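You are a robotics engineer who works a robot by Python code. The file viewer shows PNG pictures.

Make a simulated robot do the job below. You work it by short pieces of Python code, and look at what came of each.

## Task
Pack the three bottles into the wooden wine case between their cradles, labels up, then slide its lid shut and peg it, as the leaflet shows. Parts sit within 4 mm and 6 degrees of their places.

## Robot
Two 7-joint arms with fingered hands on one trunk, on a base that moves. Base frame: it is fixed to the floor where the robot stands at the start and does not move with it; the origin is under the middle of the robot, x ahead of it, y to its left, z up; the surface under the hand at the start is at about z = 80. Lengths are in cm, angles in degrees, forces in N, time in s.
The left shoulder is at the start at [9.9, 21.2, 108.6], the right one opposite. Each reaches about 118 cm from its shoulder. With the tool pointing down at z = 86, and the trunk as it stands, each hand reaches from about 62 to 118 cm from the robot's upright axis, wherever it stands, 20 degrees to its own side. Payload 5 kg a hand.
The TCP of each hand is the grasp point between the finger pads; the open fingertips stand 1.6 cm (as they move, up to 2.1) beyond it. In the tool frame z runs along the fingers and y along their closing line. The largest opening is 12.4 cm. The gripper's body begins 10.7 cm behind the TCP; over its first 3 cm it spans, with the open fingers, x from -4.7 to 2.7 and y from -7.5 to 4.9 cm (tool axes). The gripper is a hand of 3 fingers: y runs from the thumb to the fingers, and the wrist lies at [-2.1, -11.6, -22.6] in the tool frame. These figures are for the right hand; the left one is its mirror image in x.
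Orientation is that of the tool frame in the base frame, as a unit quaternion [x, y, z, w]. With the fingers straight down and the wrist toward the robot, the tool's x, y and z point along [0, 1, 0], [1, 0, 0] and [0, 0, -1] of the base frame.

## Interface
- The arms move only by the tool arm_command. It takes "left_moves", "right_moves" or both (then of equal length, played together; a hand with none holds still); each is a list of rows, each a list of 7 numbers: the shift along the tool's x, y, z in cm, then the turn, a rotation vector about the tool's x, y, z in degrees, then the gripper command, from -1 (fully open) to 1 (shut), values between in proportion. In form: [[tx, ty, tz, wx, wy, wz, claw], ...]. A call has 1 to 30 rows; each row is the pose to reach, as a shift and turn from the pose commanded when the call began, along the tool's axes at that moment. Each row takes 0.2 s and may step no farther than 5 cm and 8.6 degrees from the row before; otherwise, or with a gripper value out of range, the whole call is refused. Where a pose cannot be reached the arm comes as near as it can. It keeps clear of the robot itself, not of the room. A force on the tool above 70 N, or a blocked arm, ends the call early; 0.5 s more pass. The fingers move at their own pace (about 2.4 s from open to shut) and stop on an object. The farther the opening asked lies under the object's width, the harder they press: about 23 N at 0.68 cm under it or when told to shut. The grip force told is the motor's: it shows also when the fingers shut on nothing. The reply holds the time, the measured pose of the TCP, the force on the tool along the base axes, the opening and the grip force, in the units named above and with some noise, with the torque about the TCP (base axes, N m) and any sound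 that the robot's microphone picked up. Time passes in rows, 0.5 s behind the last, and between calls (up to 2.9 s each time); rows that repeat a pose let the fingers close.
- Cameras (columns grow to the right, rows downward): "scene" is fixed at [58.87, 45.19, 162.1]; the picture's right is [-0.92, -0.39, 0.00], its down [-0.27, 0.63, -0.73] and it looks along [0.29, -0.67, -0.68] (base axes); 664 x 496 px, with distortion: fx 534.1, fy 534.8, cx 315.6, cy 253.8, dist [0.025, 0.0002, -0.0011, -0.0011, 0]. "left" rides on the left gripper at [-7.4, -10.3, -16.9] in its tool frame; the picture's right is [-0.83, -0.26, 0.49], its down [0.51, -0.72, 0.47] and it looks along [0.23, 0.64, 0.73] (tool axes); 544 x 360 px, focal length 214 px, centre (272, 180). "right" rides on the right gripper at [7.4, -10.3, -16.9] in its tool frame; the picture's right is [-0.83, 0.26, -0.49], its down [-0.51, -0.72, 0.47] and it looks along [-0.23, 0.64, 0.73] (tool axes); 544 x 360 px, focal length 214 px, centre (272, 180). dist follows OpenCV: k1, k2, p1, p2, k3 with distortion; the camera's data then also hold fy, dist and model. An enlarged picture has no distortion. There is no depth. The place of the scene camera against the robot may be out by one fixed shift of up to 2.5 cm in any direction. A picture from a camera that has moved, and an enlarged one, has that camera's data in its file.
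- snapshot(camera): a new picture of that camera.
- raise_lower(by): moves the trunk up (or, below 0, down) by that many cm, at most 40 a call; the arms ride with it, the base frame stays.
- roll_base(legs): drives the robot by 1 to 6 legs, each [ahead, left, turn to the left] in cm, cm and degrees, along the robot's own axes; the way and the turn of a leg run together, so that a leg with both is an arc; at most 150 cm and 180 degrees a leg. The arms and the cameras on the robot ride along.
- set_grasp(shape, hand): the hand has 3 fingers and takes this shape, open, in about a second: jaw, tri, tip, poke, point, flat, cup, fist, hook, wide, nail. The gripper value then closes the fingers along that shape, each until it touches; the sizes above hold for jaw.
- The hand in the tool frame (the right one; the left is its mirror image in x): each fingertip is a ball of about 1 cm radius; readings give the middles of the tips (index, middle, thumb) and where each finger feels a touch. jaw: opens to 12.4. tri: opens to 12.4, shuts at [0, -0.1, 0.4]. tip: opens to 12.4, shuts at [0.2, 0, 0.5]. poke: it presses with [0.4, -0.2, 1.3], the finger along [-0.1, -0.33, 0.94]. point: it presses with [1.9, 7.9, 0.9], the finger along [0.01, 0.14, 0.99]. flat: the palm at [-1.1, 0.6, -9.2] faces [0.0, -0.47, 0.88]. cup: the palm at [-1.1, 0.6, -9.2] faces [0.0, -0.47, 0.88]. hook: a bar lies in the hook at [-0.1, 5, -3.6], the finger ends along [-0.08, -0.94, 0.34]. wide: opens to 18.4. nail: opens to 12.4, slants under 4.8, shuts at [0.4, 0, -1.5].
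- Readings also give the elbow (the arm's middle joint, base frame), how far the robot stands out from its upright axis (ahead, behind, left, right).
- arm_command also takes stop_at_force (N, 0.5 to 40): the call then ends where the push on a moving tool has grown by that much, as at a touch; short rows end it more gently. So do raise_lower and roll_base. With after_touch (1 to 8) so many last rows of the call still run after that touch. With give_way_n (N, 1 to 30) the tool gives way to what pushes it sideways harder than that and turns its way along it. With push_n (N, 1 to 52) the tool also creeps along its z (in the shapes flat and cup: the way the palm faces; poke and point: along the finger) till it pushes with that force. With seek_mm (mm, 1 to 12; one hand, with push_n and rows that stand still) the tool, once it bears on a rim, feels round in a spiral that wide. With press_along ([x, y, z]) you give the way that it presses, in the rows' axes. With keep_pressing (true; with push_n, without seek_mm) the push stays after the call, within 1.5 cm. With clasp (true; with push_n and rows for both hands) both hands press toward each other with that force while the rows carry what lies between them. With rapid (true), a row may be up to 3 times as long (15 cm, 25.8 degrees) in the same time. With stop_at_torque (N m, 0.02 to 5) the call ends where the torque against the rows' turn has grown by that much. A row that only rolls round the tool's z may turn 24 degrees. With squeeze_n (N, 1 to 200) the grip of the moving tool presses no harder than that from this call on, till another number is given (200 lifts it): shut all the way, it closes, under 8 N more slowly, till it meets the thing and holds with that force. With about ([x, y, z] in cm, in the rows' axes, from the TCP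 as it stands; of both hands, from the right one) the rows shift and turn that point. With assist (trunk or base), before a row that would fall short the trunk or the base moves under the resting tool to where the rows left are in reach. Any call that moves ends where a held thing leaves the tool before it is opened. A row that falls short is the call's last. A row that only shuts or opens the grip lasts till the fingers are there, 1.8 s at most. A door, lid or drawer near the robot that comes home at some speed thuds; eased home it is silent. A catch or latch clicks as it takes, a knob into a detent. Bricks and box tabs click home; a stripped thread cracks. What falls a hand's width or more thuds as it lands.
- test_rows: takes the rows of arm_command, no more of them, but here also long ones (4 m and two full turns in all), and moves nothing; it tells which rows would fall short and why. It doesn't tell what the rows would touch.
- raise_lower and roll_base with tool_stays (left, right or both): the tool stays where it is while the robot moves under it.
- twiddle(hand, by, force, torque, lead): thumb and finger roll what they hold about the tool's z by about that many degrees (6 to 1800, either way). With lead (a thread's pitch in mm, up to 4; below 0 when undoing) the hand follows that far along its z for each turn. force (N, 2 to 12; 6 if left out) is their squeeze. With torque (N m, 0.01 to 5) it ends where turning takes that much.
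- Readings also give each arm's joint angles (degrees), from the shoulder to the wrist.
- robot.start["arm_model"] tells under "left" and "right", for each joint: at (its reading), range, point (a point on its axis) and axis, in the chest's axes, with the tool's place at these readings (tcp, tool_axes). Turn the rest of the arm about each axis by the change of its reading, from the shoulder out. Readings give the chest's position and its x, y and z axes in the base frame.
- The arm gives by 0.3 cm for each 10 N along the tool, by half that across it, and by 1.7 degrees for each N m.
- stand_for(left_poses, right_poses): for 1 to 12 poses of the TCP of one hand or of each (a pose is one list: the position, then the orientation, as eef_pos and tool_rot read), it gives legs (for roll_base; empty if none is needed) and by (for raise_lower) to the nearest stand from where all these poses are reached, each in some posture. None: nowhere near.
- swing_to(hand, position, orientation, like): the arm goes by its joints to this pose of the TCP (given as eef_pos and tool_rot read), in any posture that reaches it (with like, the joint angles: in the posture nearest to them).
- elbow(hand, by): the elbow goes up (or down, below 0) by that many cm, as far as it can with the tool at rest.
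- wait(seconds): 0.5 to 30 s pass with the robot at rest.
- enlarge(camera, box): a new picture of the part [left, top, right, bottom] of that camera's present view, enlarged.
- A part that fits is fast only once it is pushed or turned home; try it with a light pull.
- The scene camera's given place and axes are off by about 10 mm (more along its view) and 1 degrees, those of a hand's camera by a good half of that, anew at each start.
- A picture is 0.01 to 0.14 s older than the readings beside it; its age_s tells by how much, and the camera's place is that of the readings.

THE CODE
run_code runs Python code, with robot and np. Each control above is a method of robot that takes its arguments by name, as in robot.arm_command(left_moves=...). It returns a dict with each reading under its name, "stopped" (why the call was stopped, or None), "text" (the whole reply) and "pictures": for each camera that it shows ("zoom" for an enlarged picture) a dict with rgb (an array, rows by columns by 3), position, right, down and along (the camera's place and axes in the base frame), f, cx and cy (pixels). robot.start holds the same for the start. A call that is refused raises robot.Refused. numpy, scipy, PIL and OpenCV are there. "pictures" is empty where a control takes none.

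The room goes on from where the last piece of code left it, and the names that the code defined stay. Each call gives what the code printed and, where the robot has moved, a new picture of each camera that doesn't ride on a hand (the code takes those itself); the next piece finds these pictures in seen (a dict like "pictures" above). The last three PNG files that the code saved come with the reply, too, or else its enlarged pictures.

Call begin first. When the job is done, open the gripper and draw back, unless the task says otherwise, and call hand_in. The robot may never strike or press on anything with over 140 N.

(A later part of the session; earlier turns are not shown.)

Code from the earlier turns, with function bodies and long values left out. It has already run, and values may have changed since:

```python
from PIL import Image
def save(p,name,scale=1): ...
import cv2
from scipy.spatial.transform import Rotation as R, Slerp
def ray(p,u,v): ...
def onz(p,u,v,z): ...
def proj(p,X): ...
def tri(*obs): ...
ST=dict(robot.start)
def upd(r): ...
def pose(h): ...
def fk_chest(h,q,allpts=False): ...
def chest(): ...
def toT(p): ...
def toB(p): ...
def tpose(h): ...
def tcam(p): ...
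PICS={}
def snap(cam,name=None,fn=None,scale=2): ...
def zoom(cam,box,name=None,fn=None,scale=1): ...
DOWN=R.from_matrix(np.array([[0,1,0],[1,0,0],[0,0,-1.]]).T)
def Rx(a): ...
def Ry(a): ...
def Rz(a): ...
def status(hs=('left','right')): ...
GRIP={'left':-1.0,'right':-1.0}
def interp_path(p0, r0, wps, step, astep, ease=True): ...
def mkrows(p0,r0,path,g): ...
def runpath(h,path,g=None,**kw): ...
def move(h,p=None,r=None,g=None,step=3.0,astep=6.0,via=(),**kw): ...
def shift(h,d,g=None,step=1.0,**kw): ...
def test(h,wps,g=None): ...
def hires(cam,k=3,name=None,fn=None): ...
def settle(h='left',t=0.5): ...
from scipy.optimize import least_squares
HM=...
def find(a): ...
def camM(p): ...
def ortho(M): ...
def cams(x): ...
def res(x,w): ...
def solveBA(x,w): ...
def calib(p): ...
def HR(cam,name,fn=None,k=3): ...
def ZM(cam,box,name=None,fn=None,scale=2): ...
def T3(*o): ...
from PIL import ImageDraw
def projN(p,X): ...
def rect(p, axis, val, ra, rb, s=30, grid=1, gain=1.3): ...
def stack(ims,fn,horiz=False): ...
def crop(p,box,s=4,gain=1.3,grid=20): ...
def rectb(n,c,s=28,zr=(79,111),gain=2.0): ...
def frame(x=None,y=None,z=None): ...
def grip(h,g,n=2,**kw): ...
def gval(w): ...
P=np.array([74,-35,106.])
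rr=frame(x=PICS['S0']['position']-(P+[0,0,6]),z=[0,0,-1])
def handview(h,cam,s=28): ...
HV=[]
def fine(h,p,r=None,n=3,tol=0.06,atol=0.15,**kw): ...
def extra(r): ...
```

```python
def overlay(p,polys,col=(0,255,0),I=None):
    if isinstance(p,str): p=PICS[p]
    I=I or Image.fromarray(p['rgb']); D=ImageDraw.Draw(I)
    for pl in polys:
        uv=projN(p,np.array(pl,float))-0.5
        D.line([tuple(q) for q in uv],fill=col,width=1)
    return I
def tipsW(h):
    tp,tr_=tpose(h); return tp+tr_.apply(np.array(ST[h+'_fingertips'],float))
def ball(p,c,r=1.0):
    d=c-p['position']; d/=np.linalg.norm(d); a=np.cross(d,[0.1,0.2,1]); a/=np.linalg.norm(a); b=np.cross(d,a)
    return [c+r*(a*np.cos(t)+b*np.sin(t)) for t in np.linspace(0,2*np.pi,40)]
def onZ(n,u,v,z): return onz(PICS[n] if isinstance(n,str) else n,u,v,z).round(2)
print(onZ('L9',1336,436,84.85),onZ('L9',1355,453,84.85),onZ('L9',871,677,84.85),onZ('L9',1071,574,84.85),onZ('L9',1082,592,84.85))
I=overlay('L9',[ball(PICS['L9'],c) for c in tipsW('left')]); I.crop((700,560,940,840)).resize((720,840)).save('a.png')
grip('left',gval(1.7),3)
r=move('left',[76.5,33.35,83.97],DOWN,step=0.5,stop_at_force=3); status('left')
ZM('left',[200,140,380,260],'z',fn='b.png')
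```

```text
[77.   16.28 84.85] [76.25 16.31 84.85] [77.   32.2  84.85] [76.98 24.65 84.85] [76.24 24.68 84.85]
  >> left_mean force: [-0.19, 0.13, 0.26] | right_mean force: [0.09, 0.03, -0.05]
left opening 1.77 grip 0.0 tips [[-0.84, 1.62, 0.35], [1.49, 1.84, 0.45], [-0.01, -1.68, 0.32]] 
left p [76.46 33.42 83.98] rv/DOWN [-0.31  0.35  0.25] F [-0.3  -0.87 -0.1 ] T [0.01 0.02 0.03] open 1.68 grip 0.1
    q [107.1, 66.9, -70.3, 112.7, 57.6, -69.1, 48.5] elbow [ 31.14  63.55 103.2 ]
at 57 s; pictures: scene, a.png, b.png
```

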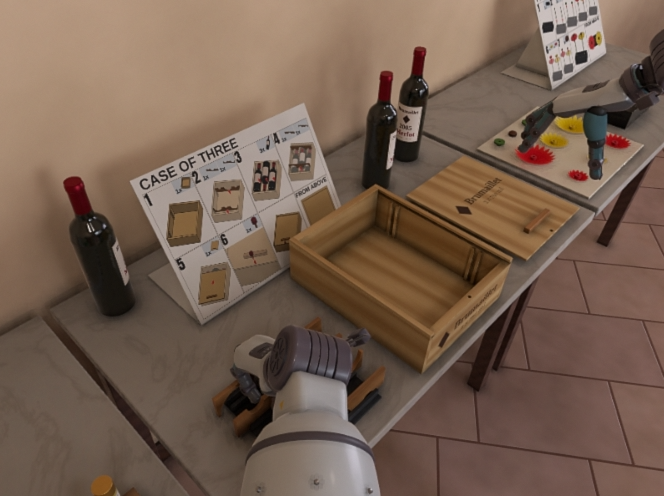

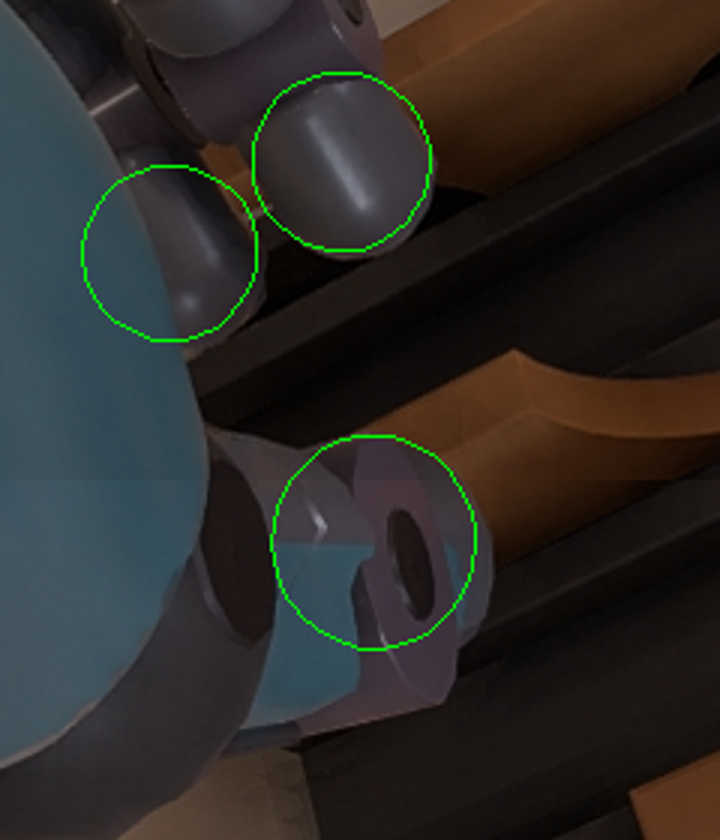

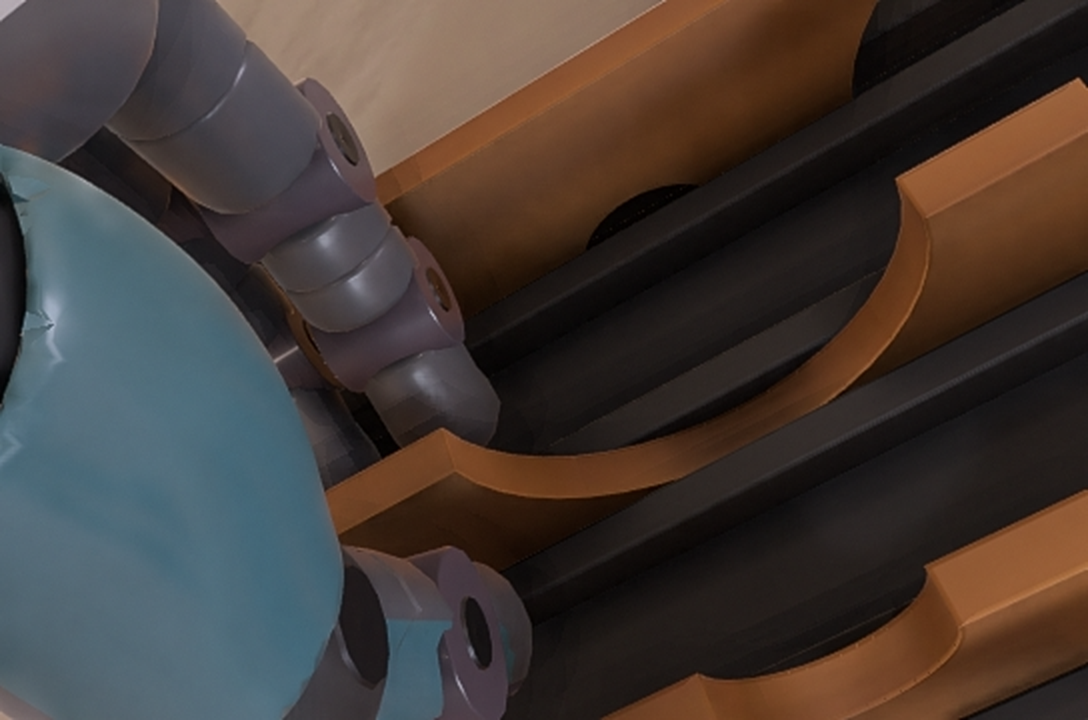

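```python
fine('left',[76.62,33.42,83.98],DOWN,n=1)
grip('left',1,5,squeeze_n=15); status('left')
print([ (k,v) for k,v in ST.items() if 'touch' in k or 'feel' in k])
shift('left',[0,0,2.5],step=0.5); status('left')
shift('left',[0,0,4],step=1); status('left')
HR('left','L10','a.png')
```

```text
>> left_touch: [-, [1.57, 5.11, -1.14], -]
  >> left_mean force: [-0.11, 0.01, 0.12] | left_touch: [[-0.9, 0.52, 0.46], [1.42, 0.5, 0.45], [-0.01, -0.29, 0.37]] | right_mean force: [0.01, 0.01, 0.19]
left opening 0.41 grip 14.8 tips [[-0.92, 1.18, 0.48], [1.59, 1.24, 0.46], [0.08, -1.08, 0.33]] 
left p [76.62 33.41 83.9 ] rv/DOWN [ 0.16  0.03 -0.32] F [ 0.33 -0.84 -0.4 ] T [-0.02  0.03 -0.01] open 0.41 grip 14.8
    q [107.1, 66.9, -70.4, 112.7, 57.3, -68.8, 48.0] elbow [ 31.14  63.55 103.2 ]
[('left_touch', [[-0.9, 0.52, 0.46], [1.42, 0.5, 0.45], [-0.01, -0.29, 0.37]])]
  >> left_touch: [[-0.95, 0.57, 0.41], [1.59, 0.47, 0.38], [0.11, -0.28, 0.36]]
left p [76.58 33.36 86.47] rv/DOWN [ 0.19 -0.13 -0.32] F [-0.13  0.06 -1.3 ] T [0.03 0.   0.01] open 0.41 grip 15.9
    q [110.5, 67.1, -71.0, 112.9, 59.5, -70.5, 47.5] elbow [ 31.33  64.07 104.03]
  >> left_touch: [[-0.92, 0.48, 0.37], [1.66, 0.37, 0.5], [0.0, -0.31, 0.44]]
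left p [76.53 33.43 90.42] rv/DOWN [ 0.16  0.03 -0.32] F [-0.65 -0.8   0.2 ] T [ 0.03  0.01 -0.03] open 0.42 grip 15.0
    q [112.8, 66.7, -68.7, 112.7, 62.4, -74.0, 46.0] elbow [ 31.87  63.83 105.22]
at 62 s; pictures: scene, a.png
```

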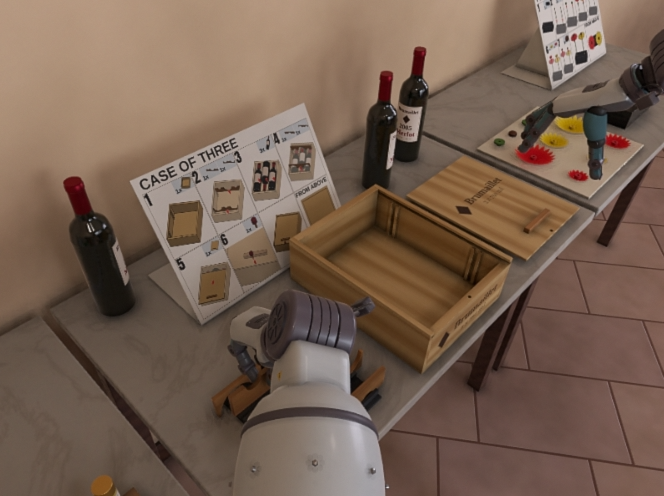

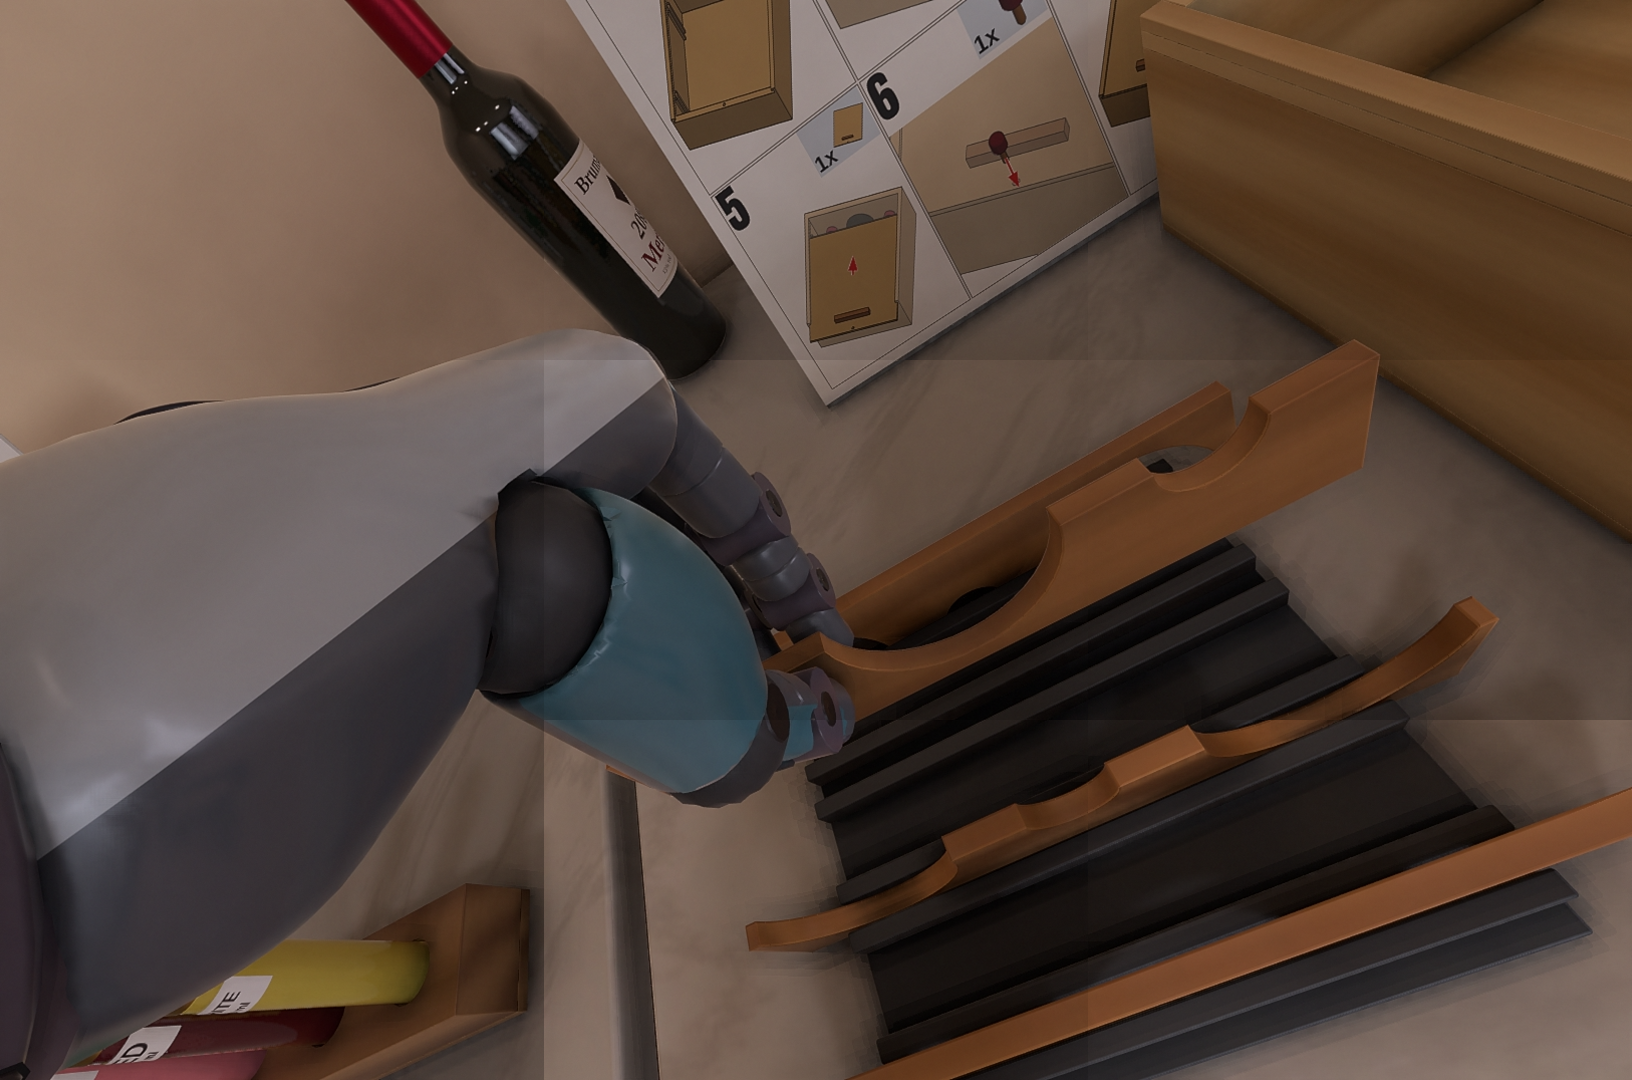

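```python
from scipy.ndimage import map_coordinates,gaussian_filter
def cradle_profile(kind):
    # kind 'sbs' or 'bsb'; 2D (b,c) with notches at c=0 going to -c
    rad={'sbs':[1.5,3.75,1.5],'bsb':[3.75,1.5,3.75]}[kind]; L=12.175; Hh=4.45
    pts=[(-L,-Hh),(-L,0)]
    for cc,r_ in zip((-8,0,8),rad):
        pts+=[(cc-r_*np.cos(t),-r_*np.sin(t)) for t in np.linspace(0,np.pi,13)]
    pts+=[(L,0),(L,-Hh)]
    return np.array(pts)
def prism_edges(prof,t=0.4):
    E=[]; n=len(prof); area=sum(prof[i][0]*prof[(i+1)%n][1]-prof[i][1]*prof[(i+1)%n][0] for i in range(n))
    N=[]
    for i in range(n):
        d=prof[(i+1)%n]-prof[i]; d=d/np.linalg.norm(d); N.append(np.array([0,d[1],-d[0]])*np.sign(area))
    for i in range(n):
        a,b=prof[i],prof[(i+1)%n]
        for s in(-1,1): E.append((np.r_[s*t,a],np.r_[s*t,b],N[i],np.array([s,0,0.])))
        if N[i]@N[i-1]<0.5: E.append((np.r_[-t,a],np.r_[t,a],N[i],N[i-1]))
    return E
def box_edges(lo,hi):
    E=[]; lo=np.array(lo,float); hi=np.array(hi,float); I3=np.eye(3)
    for ax in range(3):
        o1,o2=[k for k in range(3) if k!=ax]
        for s1 in(0,1):
            for s2 in(0,1):
                a=lo.copy(); a[o1]=(lo,hi)[s1][o1]; a[o2]=(lo,hi)[s2][o2]; b=a.copy(); b[ax]=hi[ax]
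                E.append((a,b,I3[o1]*(2*s1-1),I3[o2]*(2*s2-1)))
    return E
def samples(E,ds=0.3):
    S=[]
    for a,b,n1,n2 in E:
        L=np.linalg.norm(b-a); k=max(1,int(L/ds))
        for t in(np.arange(k)+.5)/k: S.append(np.r_[a+(b-a)*t,(b-a)/L,n1,n2])
    return np.array(S)
def visible(S,pp,rr,p):
    X=pp+rr.apply(S[:,:3]); v=p['position']-X; v/=np.linalg.norm(v,axis=1)[:,None]
    return (np.einsum('ij,ij->i',rr.apply(S[:,6:9]),v)>0.03)|(np.einsum('ij,ij->i',rr.apply(S[:,9:12]),v)>0.03)
def efit(E,pp,rr,pics,rads=(10,6,4,3,2),prior=(1,1,1,5,5,5),masks=None,ds=0.3,thr=1.2,verbose=True):
    S=samples(E,ds); pics=[PICS[n] if isinstance(n,str) else n for n in pics]; pp=np.array(pp,float); p00,r00=pp.copy(),rr
    G=[gaussian_filter(np.asarray(p['rgb']).astype(float),(0.8,0.8,0)) for p in pics]
    for rad in rads:
        O=[]
        for ip,(p,g) in enumerate(zip(pics,G)):
            s=S[visible(S,pp,rr,p)]; X=pp+rr.apply(s[:,:3]); uv=projN(p,X); t=projN(p,X+0.05*rr.apply(s[:,3:6]))-uv; t/=np.linalg.norm(t,axis=1)[:,None]+1e-9; nn=np.c_[-t[:,1],t[:,0]]
            ok=(uv[:,0]>rad+3)&(uv[:,1]>rad+3)&(uv[:,0]<g.shape[1]-rad-3)&(uv[:,1]<g.shape[0]-rad-3)
            if masks and masks[ip] is not None:
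                ok&=np.array([all(cv2.pointPolygonTest(np.array(m,'float32'),(float(a),float(b)),False)<0 for m in masks[ip]) for a,b in uv])
            s,uv,t,nn=s[ok],uv[ok],t[ok],nn[ok]; ks=np.arange(-rad-1,rad+1.01,0.5)
            prof=0
            for dt in(-2,-1,0,1,2):
                Q=uv[:,None]+ks[None,:,None]*nn[:,None]+dt*t[:,None]-0.5
                prof=prof+np.stack([map_coordinates(g[...,c],[Q[...,1],Q[...,0]],order=1) for c in range(3)],-1)/5
            gr=np.linalg.norm(prof[:,2:]-prof[:,:-2],axis=-1); kk=ks[1:-1]
            loc=(gr[:,1:-1]>=gr[:,2:])&(gr[:,1:-1]>gr[:,:-2]); sc=np.sqrt(gr[:,1:-1])*loc*np.exp(-0.5*(kk[1:-1]/rad)**2); j=sc.argmax(1)+1; i=np.arange(len(j))
            den=gr[i,j-1]-2*gr[i,j]+gr[i,j+1]; off=kk[j]+0.25*(gr[i,j-1]-gr[i,j+1])/np.where(den<-1e-6,den,-1e9); good=(gr[i,j]>thr)&(sc.max(1)>0)
            O.append((p,s[good,:3],(uv+off[:,None]*nn)[good],nn[good],np.minimum(1,gr[i,j][good]/6)**.5))
        def f(x):
            r1=R.from_rotvec(np.radians(x[3:]))*r00
            return np.concatenate([w*np.einsum('ij,ij->i',projN(p,p00+x[:3]+r1.apply(s))-m,nn) for p,s,m,nn,w in O]+[x/np.array(prior)])
        x0=np.r_[pp-p00,np.degrees((rr*r00.inv()).as_rotvec())]
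        so=least_squares(f,x0,loss='cauchy',f_scale=max(0.6,rad/4)); pp=p00+so.x[:3]; rr=R.from_rotvec(np.radians(so.x[3:]))*r00
    if verbose: print('fit',pp,'rv',rr.as_rotvec(degrees=True),'n',[len(o[1]) for o in O],'med',np.median(np.abs(so.fun)).round(2))
    return pp,rr
def draw(p,E,pp,rr,box=None,s=1.5,gain=1.4,col=(0,255,0),ds=0.25,more=()):
    if isinstance(p,str): p=PICS[p]
    pts=[]
    for E_,pp_,rr_ in [(E,pp,rr)]+list(more):
        S=samples(E_,ds); pts.append(projN(p,pp_+rr_.apply(S[visible(S,pp_,rr_,p),:3])))
    H,W=p['rgb'].shape[:2]
    if box is None:
        uv=pts[0]; box=(int(max(0,uv[:,0].min()-30)),int(max(0,uv[:,1].min()-30)),int(min(W,uv[:,0].max()+30)),int(min(H,uv[:,1].max()+30)))
    I=crop(p,box,s,gain,grid=0); D=ImageDraw.Draw(I)
    for k,uv in enumerate(pts):
        for u,v in uv:
            x,y=(u-box[0])*s-.5,(v-box[1])*s-.5; D.ellipse([x-.8,y-.8,x+.8,y+.8],fill=col if k==0 else (0,200,255))
    return I
ESBS=prism_edges(cradle_profile('sbs')); EBSB=prism_edges(cradle_profile('bsb')); I0=R.identity()
LMASK=[[0,450],[380,375],[560,315],[660,335],[790,480],[860,640],[865,740],[740,815],[660,800],[480,720],[350,900],[60,1080],[0,1080]]
cp,cr=efit(ESBS,[76.55,28.42,91.35],I0,['L10'],masks=[[LMASK]])
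draw('L10',ESBS,cp,cr,s=1.8).save('a.png')
FLIP=Ry(180)
for n in('L7','L9','L10'):
    efit(EBSB,[81.55,28.35,80.4],FLIP,[n],rads=(5,3,2),masks=[[LMASK]],prior=(.3,.3,.1,1,3,1))
    efit(EBSB,[71.55,28.35,84.85],I0,[n],rads=(5,3,2),masks=[[LMASK]],prior=(.3,.3,.1,1,3,1))
print(tpose('left')[0])
```

```text
fit [76.56 28.33 91.39] rv [ 1.07  4.04 -0.02] n [192] med 0.25
fit [81.53 28.35 80.42] rv [ -0.42 179.46   0.27] n [230] med 0.24
fit [71.56 28.3  84.67] rv [-0.23 -0.36  0.09] n [290] med 0.33
fit [81.39 28.58 80.61] rv [   0.84 -179.84   -0.81] n [193] med 0.22
fit [71.67 28.43 84.69] rv [ 0.09 -0.27  0.19] n [287] med 0.28
fit [81.67 28.21 80.06] rv [ -0.2 179.8  -0.1] n [129] med 0.27
fit [71.55 28.37 84.82] rv [-0.19 -0.1   0.09] n [315] med 0.31
[76.53 33.43 90.42]
at 62 s; pictures: a.png
```

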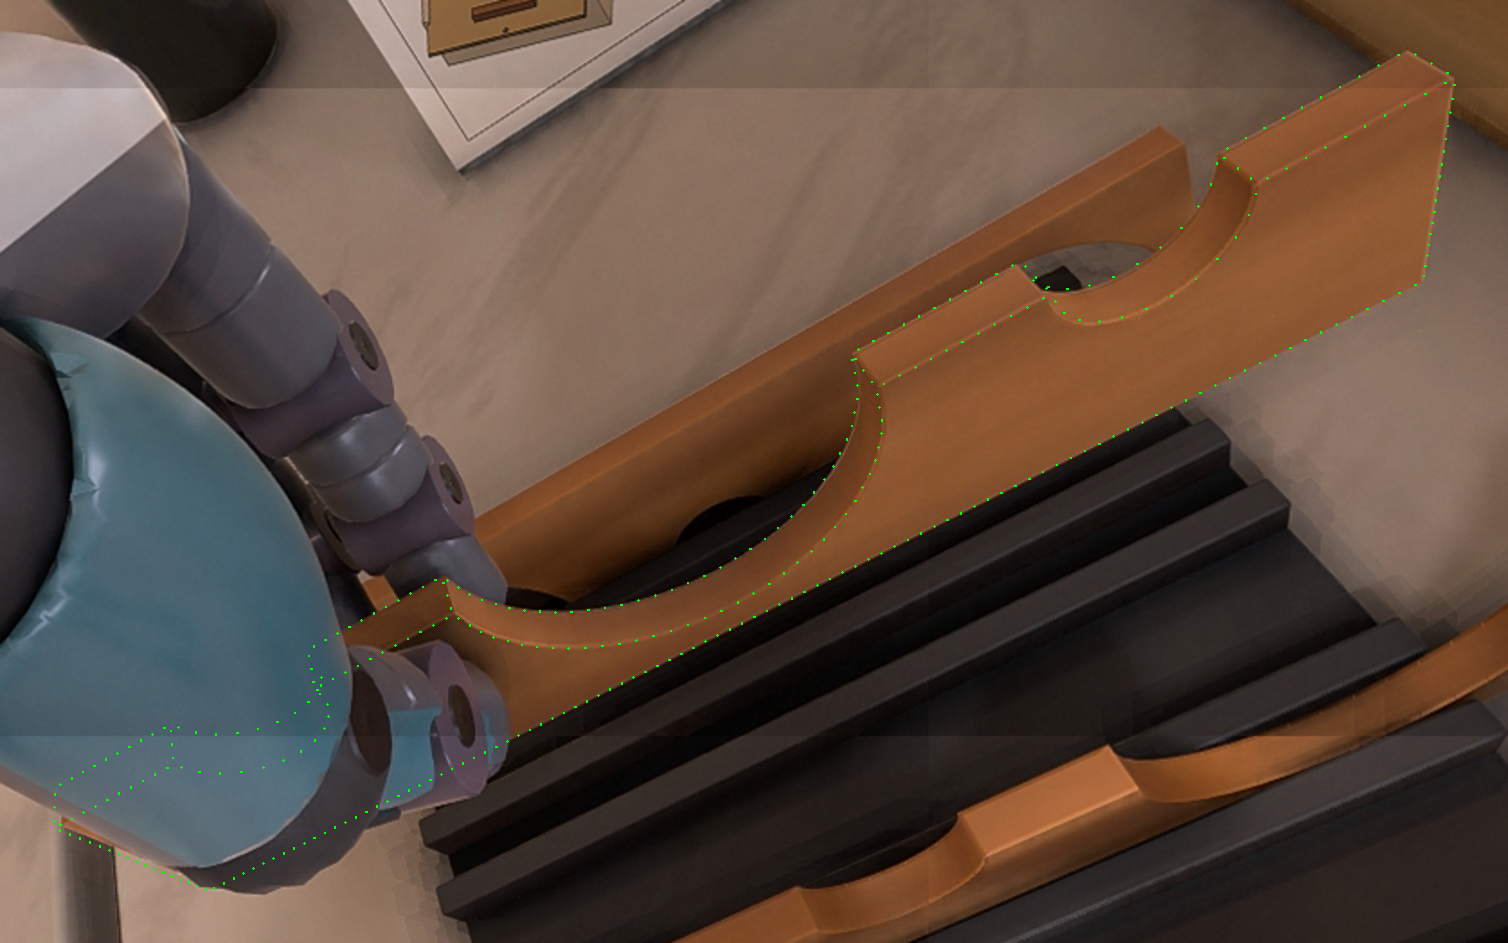

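```python
def inhand(h,pp,rr,tool=None):
    tp,tr_=tool or tpose(h); return tr_.inv().apply(pp-tp),tr_.inv()*rr
def objpose(h,rel):
    tp,tr_=tpose(h); return tp+tr_.apply(rel[0]),tr_*rel[1]
def toolfor(rel,pp,rr):
    tr_=rr*rel[1].inv(); return np.array(pp,float)-tr_.apply(rel[0]),tr_
rel=inhand('left',cp,cr,PICS['L10']['tool'])
shift('left',[0,0,7],step=2)
tp,tr_=toolfor(rel,[90.05,-3.75,96.5],I0)
move('left',tp+[0,0,1.5],tr_,via=[([82,15,98],DOWN)],step=2.5); move('left',tp,tr_,step=1)
test('right',[([84,-30,99],Rz(50)*DOWN)])
move('right',[84,-30,99],Rz(50)*DOWN); settle(); status()
HR('left','L11','a.png'); HR('right','R11','b.png')
```

```text
>> left_touch: [[-0.9, 0.35, 0.37], [1.49, 0.43, 0.41], [0.02, -0.37, 0.39]]
  >> left_touch: [[-0.71, 0.45, 0.45], [1.5, 0.4, 0.44], [0.03, -0.43, 0.4]]
  >> left_touch: [[-0.8, 0.45, 0.35], [1.41, 0.45, 0.36], [0.05, -0.43, 0.4]]
every row is in reach
right fingertips at the last pose, as now bent (base frame): [[72.7, -54.6, 98.6], [74.0, -56.8, 98.5], [60.7, -62.2, 98.8]]
  >> left_touch: [[-0.8, 0.37, 0.43], [1.53, 0.4, 0.4], [0.09, -0.37, 0.27]]
left p [90.05  1.34 95.35] rv/DOWN [-0.64 -4.41 -0.26] F [ 0.3  -0.21 -0.5 ] T [ 0.04  0.01 -0.01] open 0.49 grip 14.8
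    q [120.8, 27.5, -73.5, 91.1, 49.8, -83.1, 60.1] elbow [ 53.74  40.36 106.1 ]
right p [ 84.  -29.9  98.9] rv/DOWN [ 0.2  -0.13 49.85] F [-0.17 -0.93 -0.1 ] T [-0.04 -0.04 -0.02] open 12.28 grip 0.1
    q [-26.0, 126.1, 63.1, 86.3, 122.6, -53.6, -27.3] elbow [ 37.58 -58.06 122.3 ]
at 72 s; pictures: scene, a.png, b.png
```

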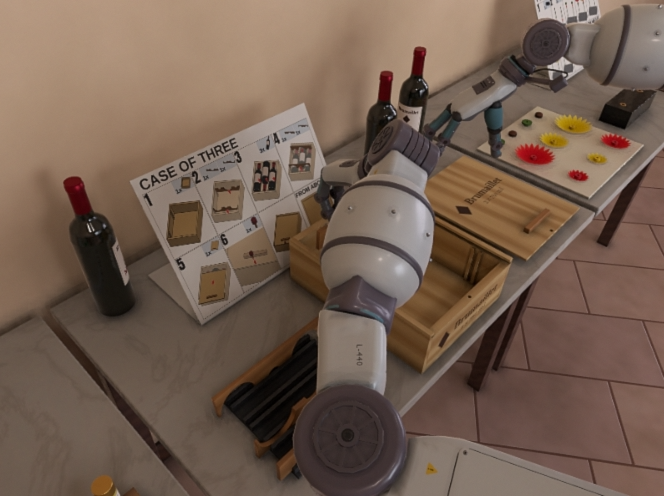

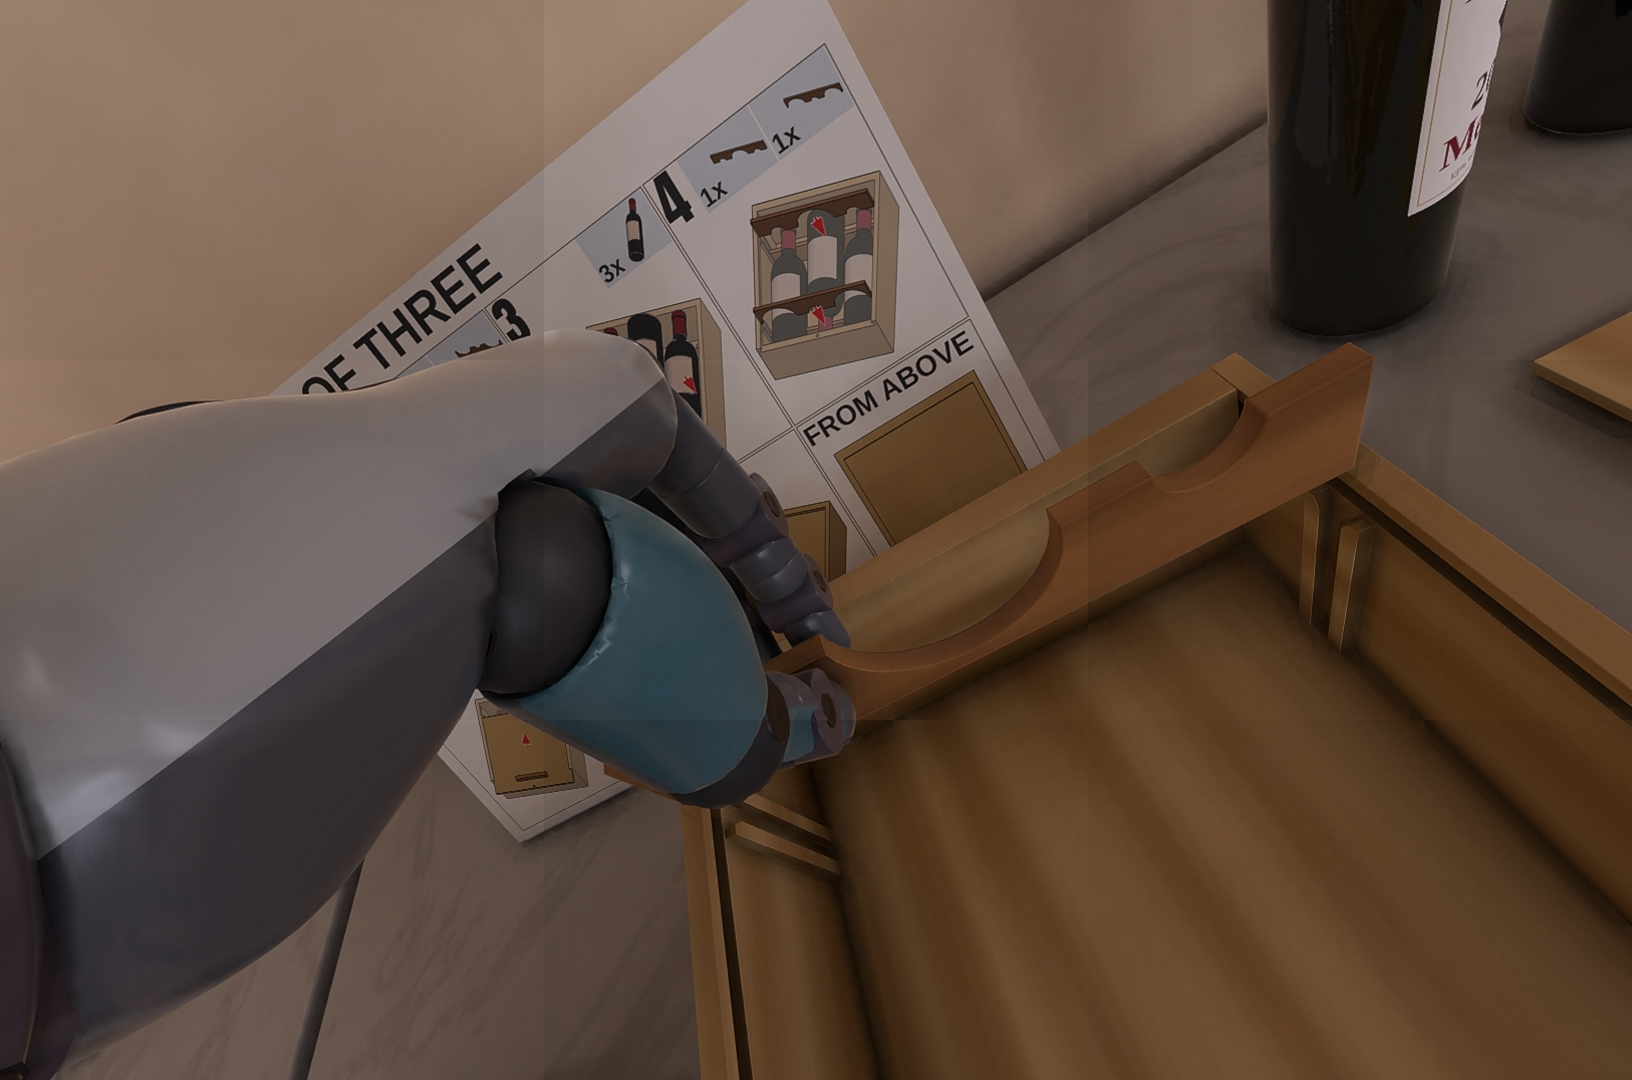

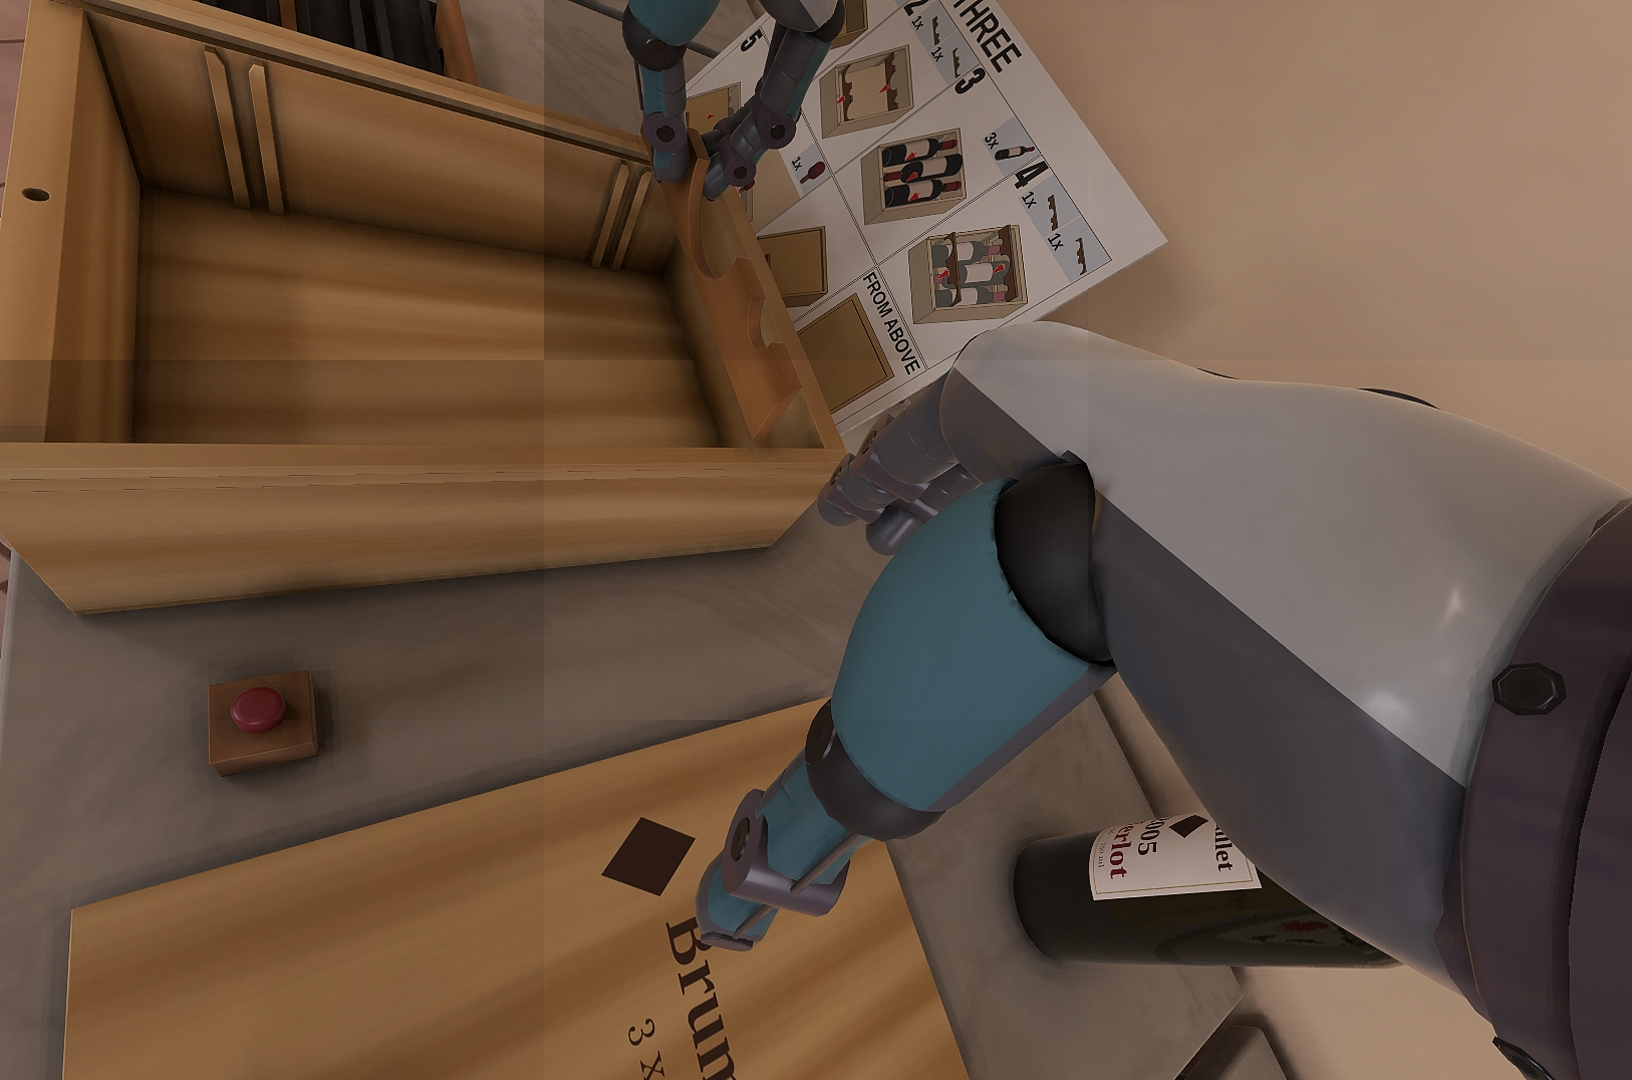

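```python
CP=dict(hl=17.08,hw=13.275,iw=12.275,nin=-15.5,fin=15.48,H=10.82,nh=9.77,g0=9.75,g1=10.45,sn=-10.47,sf=10.27,sw=0.46,rw=0.62,rp=0.5,rt=9.55)
def case_edges(c):
    g=lambda *a:np.array(a,float); X,Y,Z=np.eye(3); E=[]; hl,hw,iw,H=c['hl'],c['hw'],c['iw'],c['H']
    for s in(-1,1):
        E+=[(g(-hl,s*hw,H),g(hl,s*hw,H),Z,s*Y),(g(-hl,s*iw,H),g(c['fin'],s*iw,H),Z,-s*Y),(g(-hl,s*hw,H),g(-hl,s*iw,H),Z,-X),
            (g(-hl,s*hw,0),g(hl,s*hw,0),s*Y,s*Y),(g(-hl,s*hw,0),g(-hl,s*hw,H),-X,s*Y),(g(hl,s*hw,0),g(hl,s*hw,H),X,s*Y),
            (g(-hl,s*iw,c['g0']),g(c['fin'],s*iw,c['g0']),-s*Y,-s*Y),(g(-hl,s*iw,c['g1']),g(c['fin'],s*iw,c['g1']),-s*Y,-s*Y)]
        for sl in(c['sn'],c['sf']):
            for d in(-c['sw']-c['rw'],-c['sw'],c['sw'],c['sw']+c['rw']):
                E.append((g(sl+d,s*(iw-c['rp']),3),g(sl+d,s*(iw-c['rp']),9),-s*Y,-s*Y))
    E+=[(g(hl,-hw,H),g(hl,hw,H),Z,X),(g(c['fin'],-iw,H),g(c['fin'],iw,H),Z,-X),(g(-hl,-iw,c['nh']),g(-hl,iw,c['nh']),Z,-X),(g(c['nin'],-iw,c['nh']),g(c['nin'],iw,c['nh']),Z,X),(g(-hl,-hw,0),g(-hl,hw,0),-X,-X)]
    return E
def match(E,pp,rr,p,rad,mask,ds=0.4,thr=1.5,S=None):
    S=samples(E,ds) if S is None else S
    g=gaussian_filter(np.asarray(p['rgb']).astype(float),(0.8,0.8,0)); idx=np.where(visible(S,pp,rr,p))[0]; s=S[idx]
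    X=pp+rr.apply(s[:,:3]); uv=projN(p,X); t=projN(p,X+0.05*rr.apply(s[:,3:6]))-uv; t/=np.linalg.norm(t,axis=1)[:,None]+1e-9; nn=np.c_[-t[:,1],t[:,0]]
    ok=(uv[:,0]>rad+3)&(uv[:,1]>rad+3)&(uv[:,0]<g.shape[1]-rad-3)&(uv[:,1]<g.shape[0]-rad-3)
    if mask is not None: ok&=np.array([all(cv2.pointPolygonTest(np.array(m,'float32'),(float(a),float(b)),False)<0 for m in mask) for a,b in uv])
    idx,uv,t,nn=idx[ok],uv[ok],t[ok],nn[ok]; ks=np.arange(-rad-1,rad+1.01,0.5); prof=0
    if len(idx)==0: return idx,uv,nn,np.zeros(0)
    for dt in(-2,-1,0,1,2):
        Q=uv[:,None]+ks[None,:,None]*nn[:,None]+dt*t[:,None]-0.5
        prof=prof+np.stack([map_coordinates(g[...,c],[Q[...,1],Q[...,0]],order=1) for c in range(3)],-1)/5
    gr=np.linalg.norm(prof[:,2:]-prof[:,:-2],axis=-1); kk=ks[1:-1]
    loc=(gr[:,1:-1]>=gr[:,2:])&(gr[:,1:-1]>gr[:,:-2]); sc=np.sqrt(gr[:,1:-1])*loc*np.exp(-0.5*(kk[1:-1]/rad)**2); j=sc.argmax(1)+1; i=np.arange(len(j))
    den=gr[i,j-1]-2*gr[i,j]+gr[i,j+1]; off=kk[j]+0.25*(gr[i,j-1]-gr[i,j+1])/np.where(den<-1e-6,den,-1e9); good=(gr[i,j]>thr)&(sc.max(1)>0)
    return idx[good],(uv+off[:,None]*nn)[good],nn[good],np.minimum(1,gr[i,j][good]/6)**.5
def samplesN(E,k=16):
    return np.array([np.r_[a+(b-a)*t,(b-a)/np.linalg.norm(b-a),n1,n2] for a,b,n1,n2 in E for t in(np.arange(k)+.5)/k])
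keys=list(CP); cn=['L2','L3','L4','L5','L6','L7','R3','R4','R5','R6','R8','L11','R11']
def adjcam(p,e):
    q=dict(p); M=camM(p); q['position']=p['position']+M@e[:3]; q['right'],q['down'],q['along']=(M@R.from_rotvec(np.radians(e[3:])).as_matrix()).T; return q
x=np.r_[79.78,-3.75,80,0,0,0,[CP[k] for k in keys],np.zeros(6*len(cn))]; xi=x.copy(); nk=len(keys)
for rad in(4,3,2):
    c=dict(zip(keys,x[6:6+nk])); S=samplesN(case_edges(c),24); rr=R.from_rotvec(np.radians(x[3:6]))
    MM=[match(None,x[:3],rr,adjcam(PICS[n],x[6+nk+6*i:12+nk+6*i]),rad,[HM[PICS[n]['cam']]],S=S) for i,n in enumerate(cn)]
    Sb=S[:,:3].copy(); xb0=x[6:6+nk].copy(); dS=[(samplesN(case_edges({**c,k:c[k]+0.01}),24)[:,:3]-Sb)/0.01 for k in keys]
    def f(y):
        Sx=Sb+np.tensordot(y[6:6+nk]-xb0,dS,1); W=y[:3]+R.from_rotvec(np.radians(y[3:6])).apply(Sx)
        o=[w*np.einsum('ij,ij->i',projN(adjcam(PICS[n],y[6+nk+6*i:12+nk+6*i]),W[idx])-m,nn) for i,(n,(idx,m,nn,w)) in enumerate(zip(cn,MM))]
        return np.concatenate(o+[(y[6+nk:].reshape(-1,6)/[.03,.03,.03,.05,.05,.05]).ravel(),(y[6:6+nk]-xi[6:6+nk])/0.2])
    so=least_squares(f,x,loss='cauchy',f_scale=0.7,max_nfev=25); x=so.x
print(x[:6],{k:round(v,2) for k,v in zip(keys,x[6:6+nk])},np.median(np.abs(so.fun)))
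print(x[6+nk:].reshape(-1,6))
CP=dict(zip(keys,x[6:6+nk])); ECASE=case_edges(CP); CASE=(x[:3].copy(),R.from_rotvec(np.radians(x[3:6])))
for i,n in enumerate(cn): PICS[n+'a']=adjcam(PICS[n],x[6+nk+6*i:12+nk+6*i])
cp,cr=efit(ESBS,*objpose('left',rel),['L11a','R11a'],masks=[[LMASK],[HM['right']]],rads=(6,4,3,2))
draw('L11a',ESBS,cp,cr,box=(560,320,1500,900),s=1.6,more=[(ECASE,*CASE)]).save('a.png'); draw('R11a',ESBS,cp,cr,box=(540,80,900,480),s=2.6,more=[(ECASE,*CASE)]).save('b.png')
```

```text
[79.74 -3.75 79.9  -0.05  0.06  0.14] {'hl': np.float64(17.05), 'hw': np.float64(13.33), 'iw': np.float64(12.35), 'nin': np.float64(-15.5), 'fin': np.float64(15.57), 'H': np.float64(10.98), 'nh': np.float64(9.75), 'g0': np.float64(9.7), 'g1': np.float64(10.41), 'sn': np.float64(-10.39), 'sf': np.float64(10.38), 'sw': np.float64(0.45), 'rw': np.float64(0.66), 'rp': np.float64(0.54), 'rt': np.float64(9.55)} 0.14572613252373312
[[ 0.    0.01  0.02  0.01 -0.   -0.02]
 [ 0.01 -0.    0.01  0.01 -0.01 -0.04]
 [-0.01 -0.    0.01  0.    0.01  0.04]
 [-0.   -0.    0.07 -0.01  0.04 -0.1 ]
 [-0.   -0.    0.    0.01  0.02 -0.02]
 [ 0.08 -0.   -0.03 -0.06 -0.02 -0.09]
 [-0.01  0.01 -0.01  0.01  0.01  0.01]
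 [ 0.03 -0.   -0.01  0.01 -0.01 -0.01]
 [-0.    0.01  0.   -0.01 -0.    0.01]
 [-0.01  0.01  0.   -0.    0.    0.01]
 [-0.   -0.   -0.01  0.   -0.02  0.  ]
 [-0.02 -0.01  0.09  0.   -0.   -0.01]
 [ 0.13  0.   -0.06 -0.   -0.02  0.04]]
fit [90.06 -3.82 96.21] rv [ 1.05 -1.54  0.96] n [197, 281] med 0.31
at 72 s; pictures: a.png, b.png
```

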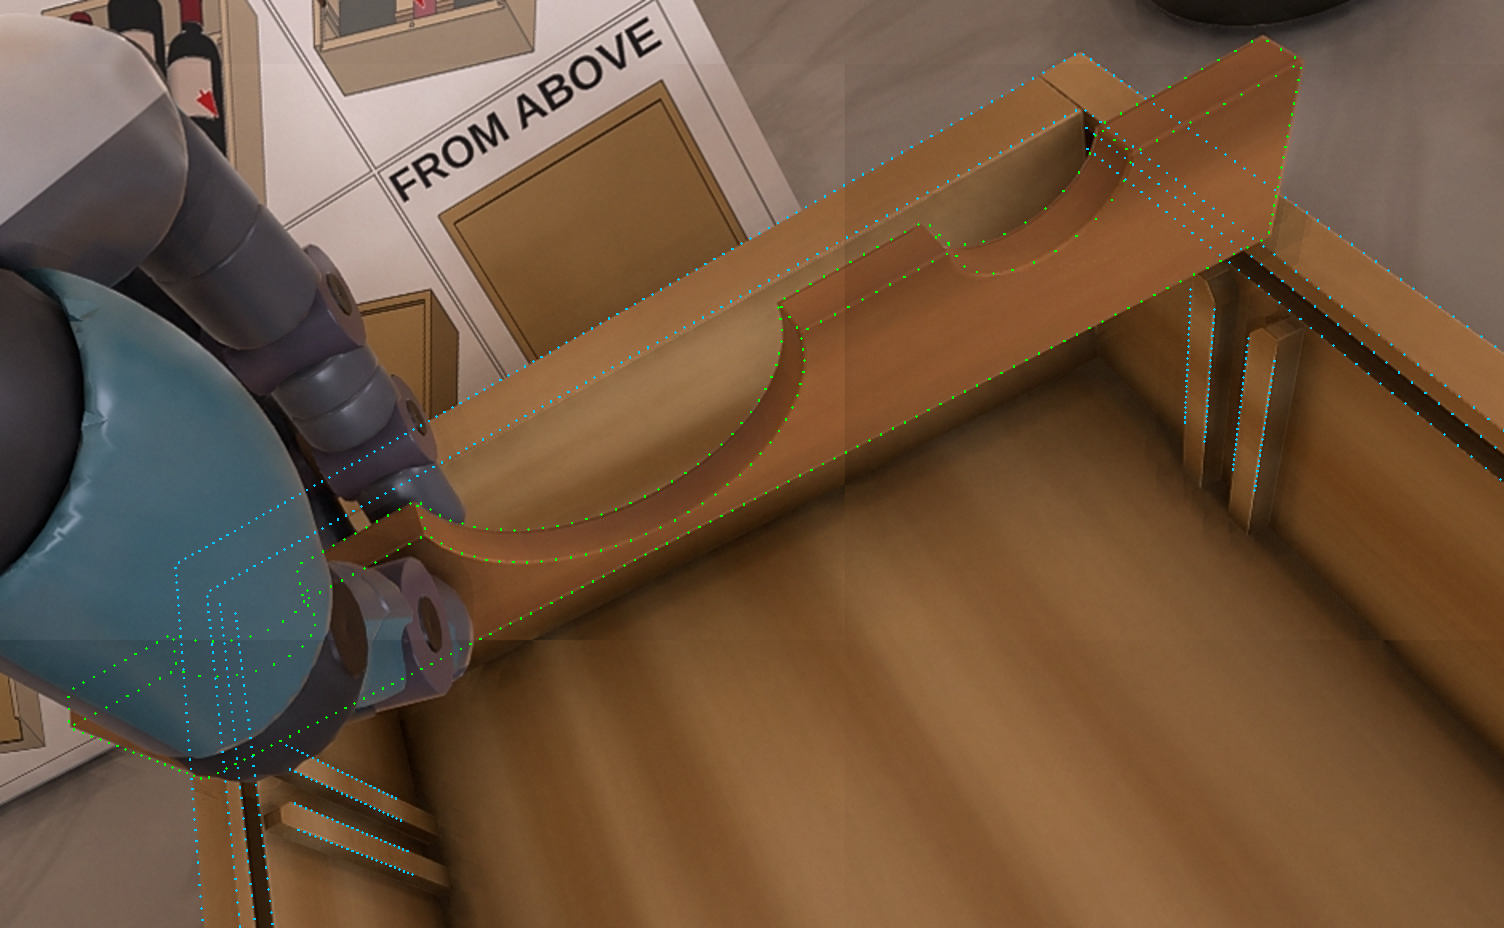

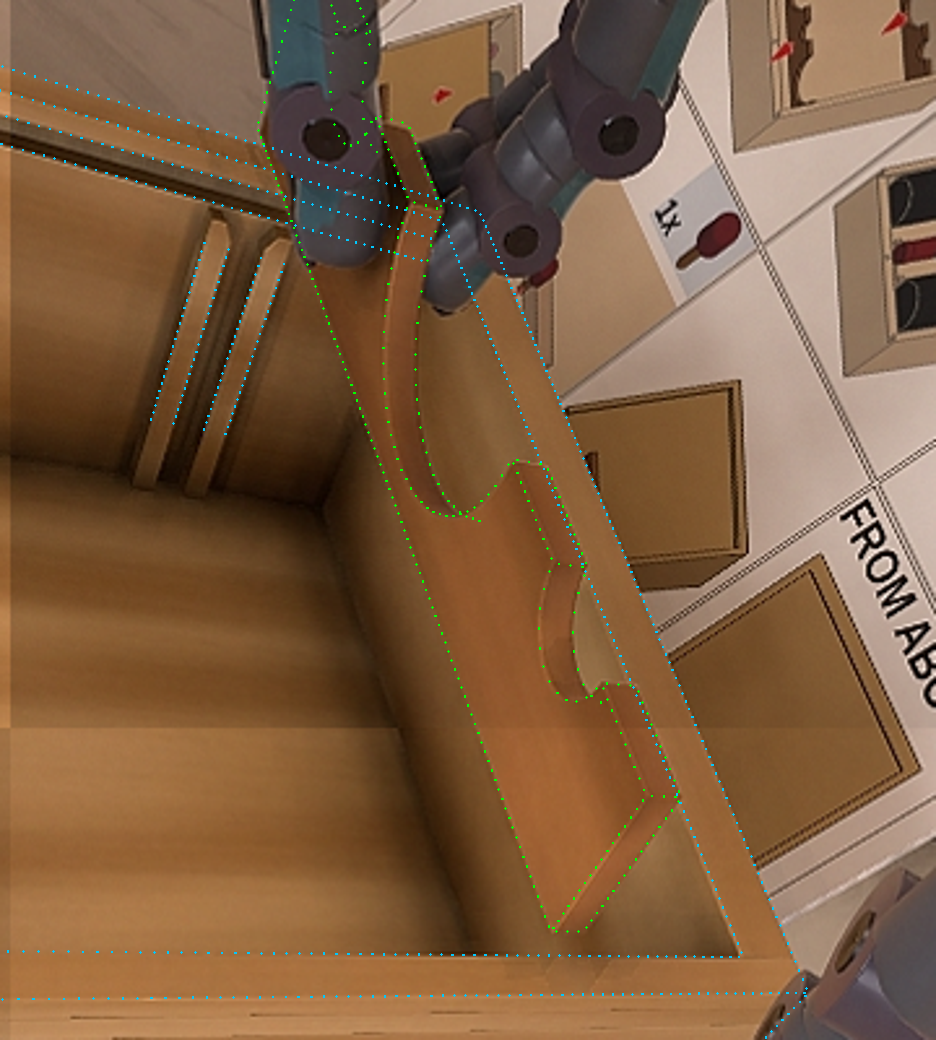

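```python
def extra(r):
    keys=set(robot.start.keys())
    ls=[l for l in r['text'].split('\n') if l.split(':')[0] not in keys and 'joints allow' not in l and (VERB or ('_touch' not in l and 'mean force' not in l))]
    if ls: print('  >>',' | '.join(ls))
    for h in('left','right'):
        if h+'_touch' not in r: ST[h+'_touch']=None
VERB=False
def caseW(p,r=None):
    P=CASE[0]+CASE[1].apply(np.array(p,float)); return P if r is None else (P,CASE[1]*r)
def caseL(pp,rr): return CASE[1].inv().apply(pp-CASE[0]),CASE[1].inv()*rr
def regcam(p,mask,rads=(4,3,2)):
    if isinstance(p,str): p=PICS[p]
    S=samples(ECASE,0.4); W=caseW(S[:,:3]); e=np.zeros(6)
    for rad in rads:
        idx,m,nn,w=match(None,*CASE,adjcam(p,e),rad,mask,S=S)
        so=least_squares(lambda y:np.r_[w*np.einsum('ij,ij->i',projN(adjcam(p,y),W[idx])-m,nn),y/[.03,.03,.03,.05,.05,.05]],e,loss='cauchy',f_scale=0.7); e=so.x
    print('  cam',p['cam'],e,'n',len(idx),'med',np.median(np.abs(so.fun)).round(2))
    return adjcam(p,e)
def look_cradle(E,h='left',show=True,masks=None):
    global rel,PL,PR
    masks=masks or [[LMASK],[HM['right']]]
    PL=regcam(HR('left','Lx'),masks[0]); PR=regcam(HR('right','Rx'),masks[1])
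    cp,cr=efit(E,*objpose(h,rel),[PL,PR],masks=masks,rads=(6,4,3,2),verbose=False)
    rel=inhand(h,cp,cr); l,lr=caseL(cp,cr)
    print('in case frame',l,'axes b',lr.apply([0,1,0])*57.3,'c',lr.apply([0,0,1])*57.3)
    if show:
        draw(PL,E,cp,cr,s=1.4,more=[(ECASE,*CASE)]).save('a.png'); draw(PR,E,cp,cr,s=2,more=[(ECASE,*CASE)]).save('b.png')
    return cp,cr
rel=inhand('left',cp,cr)
SL=10.385
fine('left',*toolfor(rel,*caseW([SL,0,15.9],I0)))
cp,cr=look_cradle(ESBS)
```

```text
cam left [-0.02 -0.01 -0.03 -0.1  -0.03 -0.  ] n 368 med 0.11
  cam right [ 0.14  0.02 -0.08 -0.01 -0.02  0.03] n 869 med 0.16
in case frame [10.4   0.06 16.04] axes b [ 0.11 57.3  -0.19] c [-0.12  0.19 57.3 ]
at 74 s; pictures: scene, a.png, b.png
```

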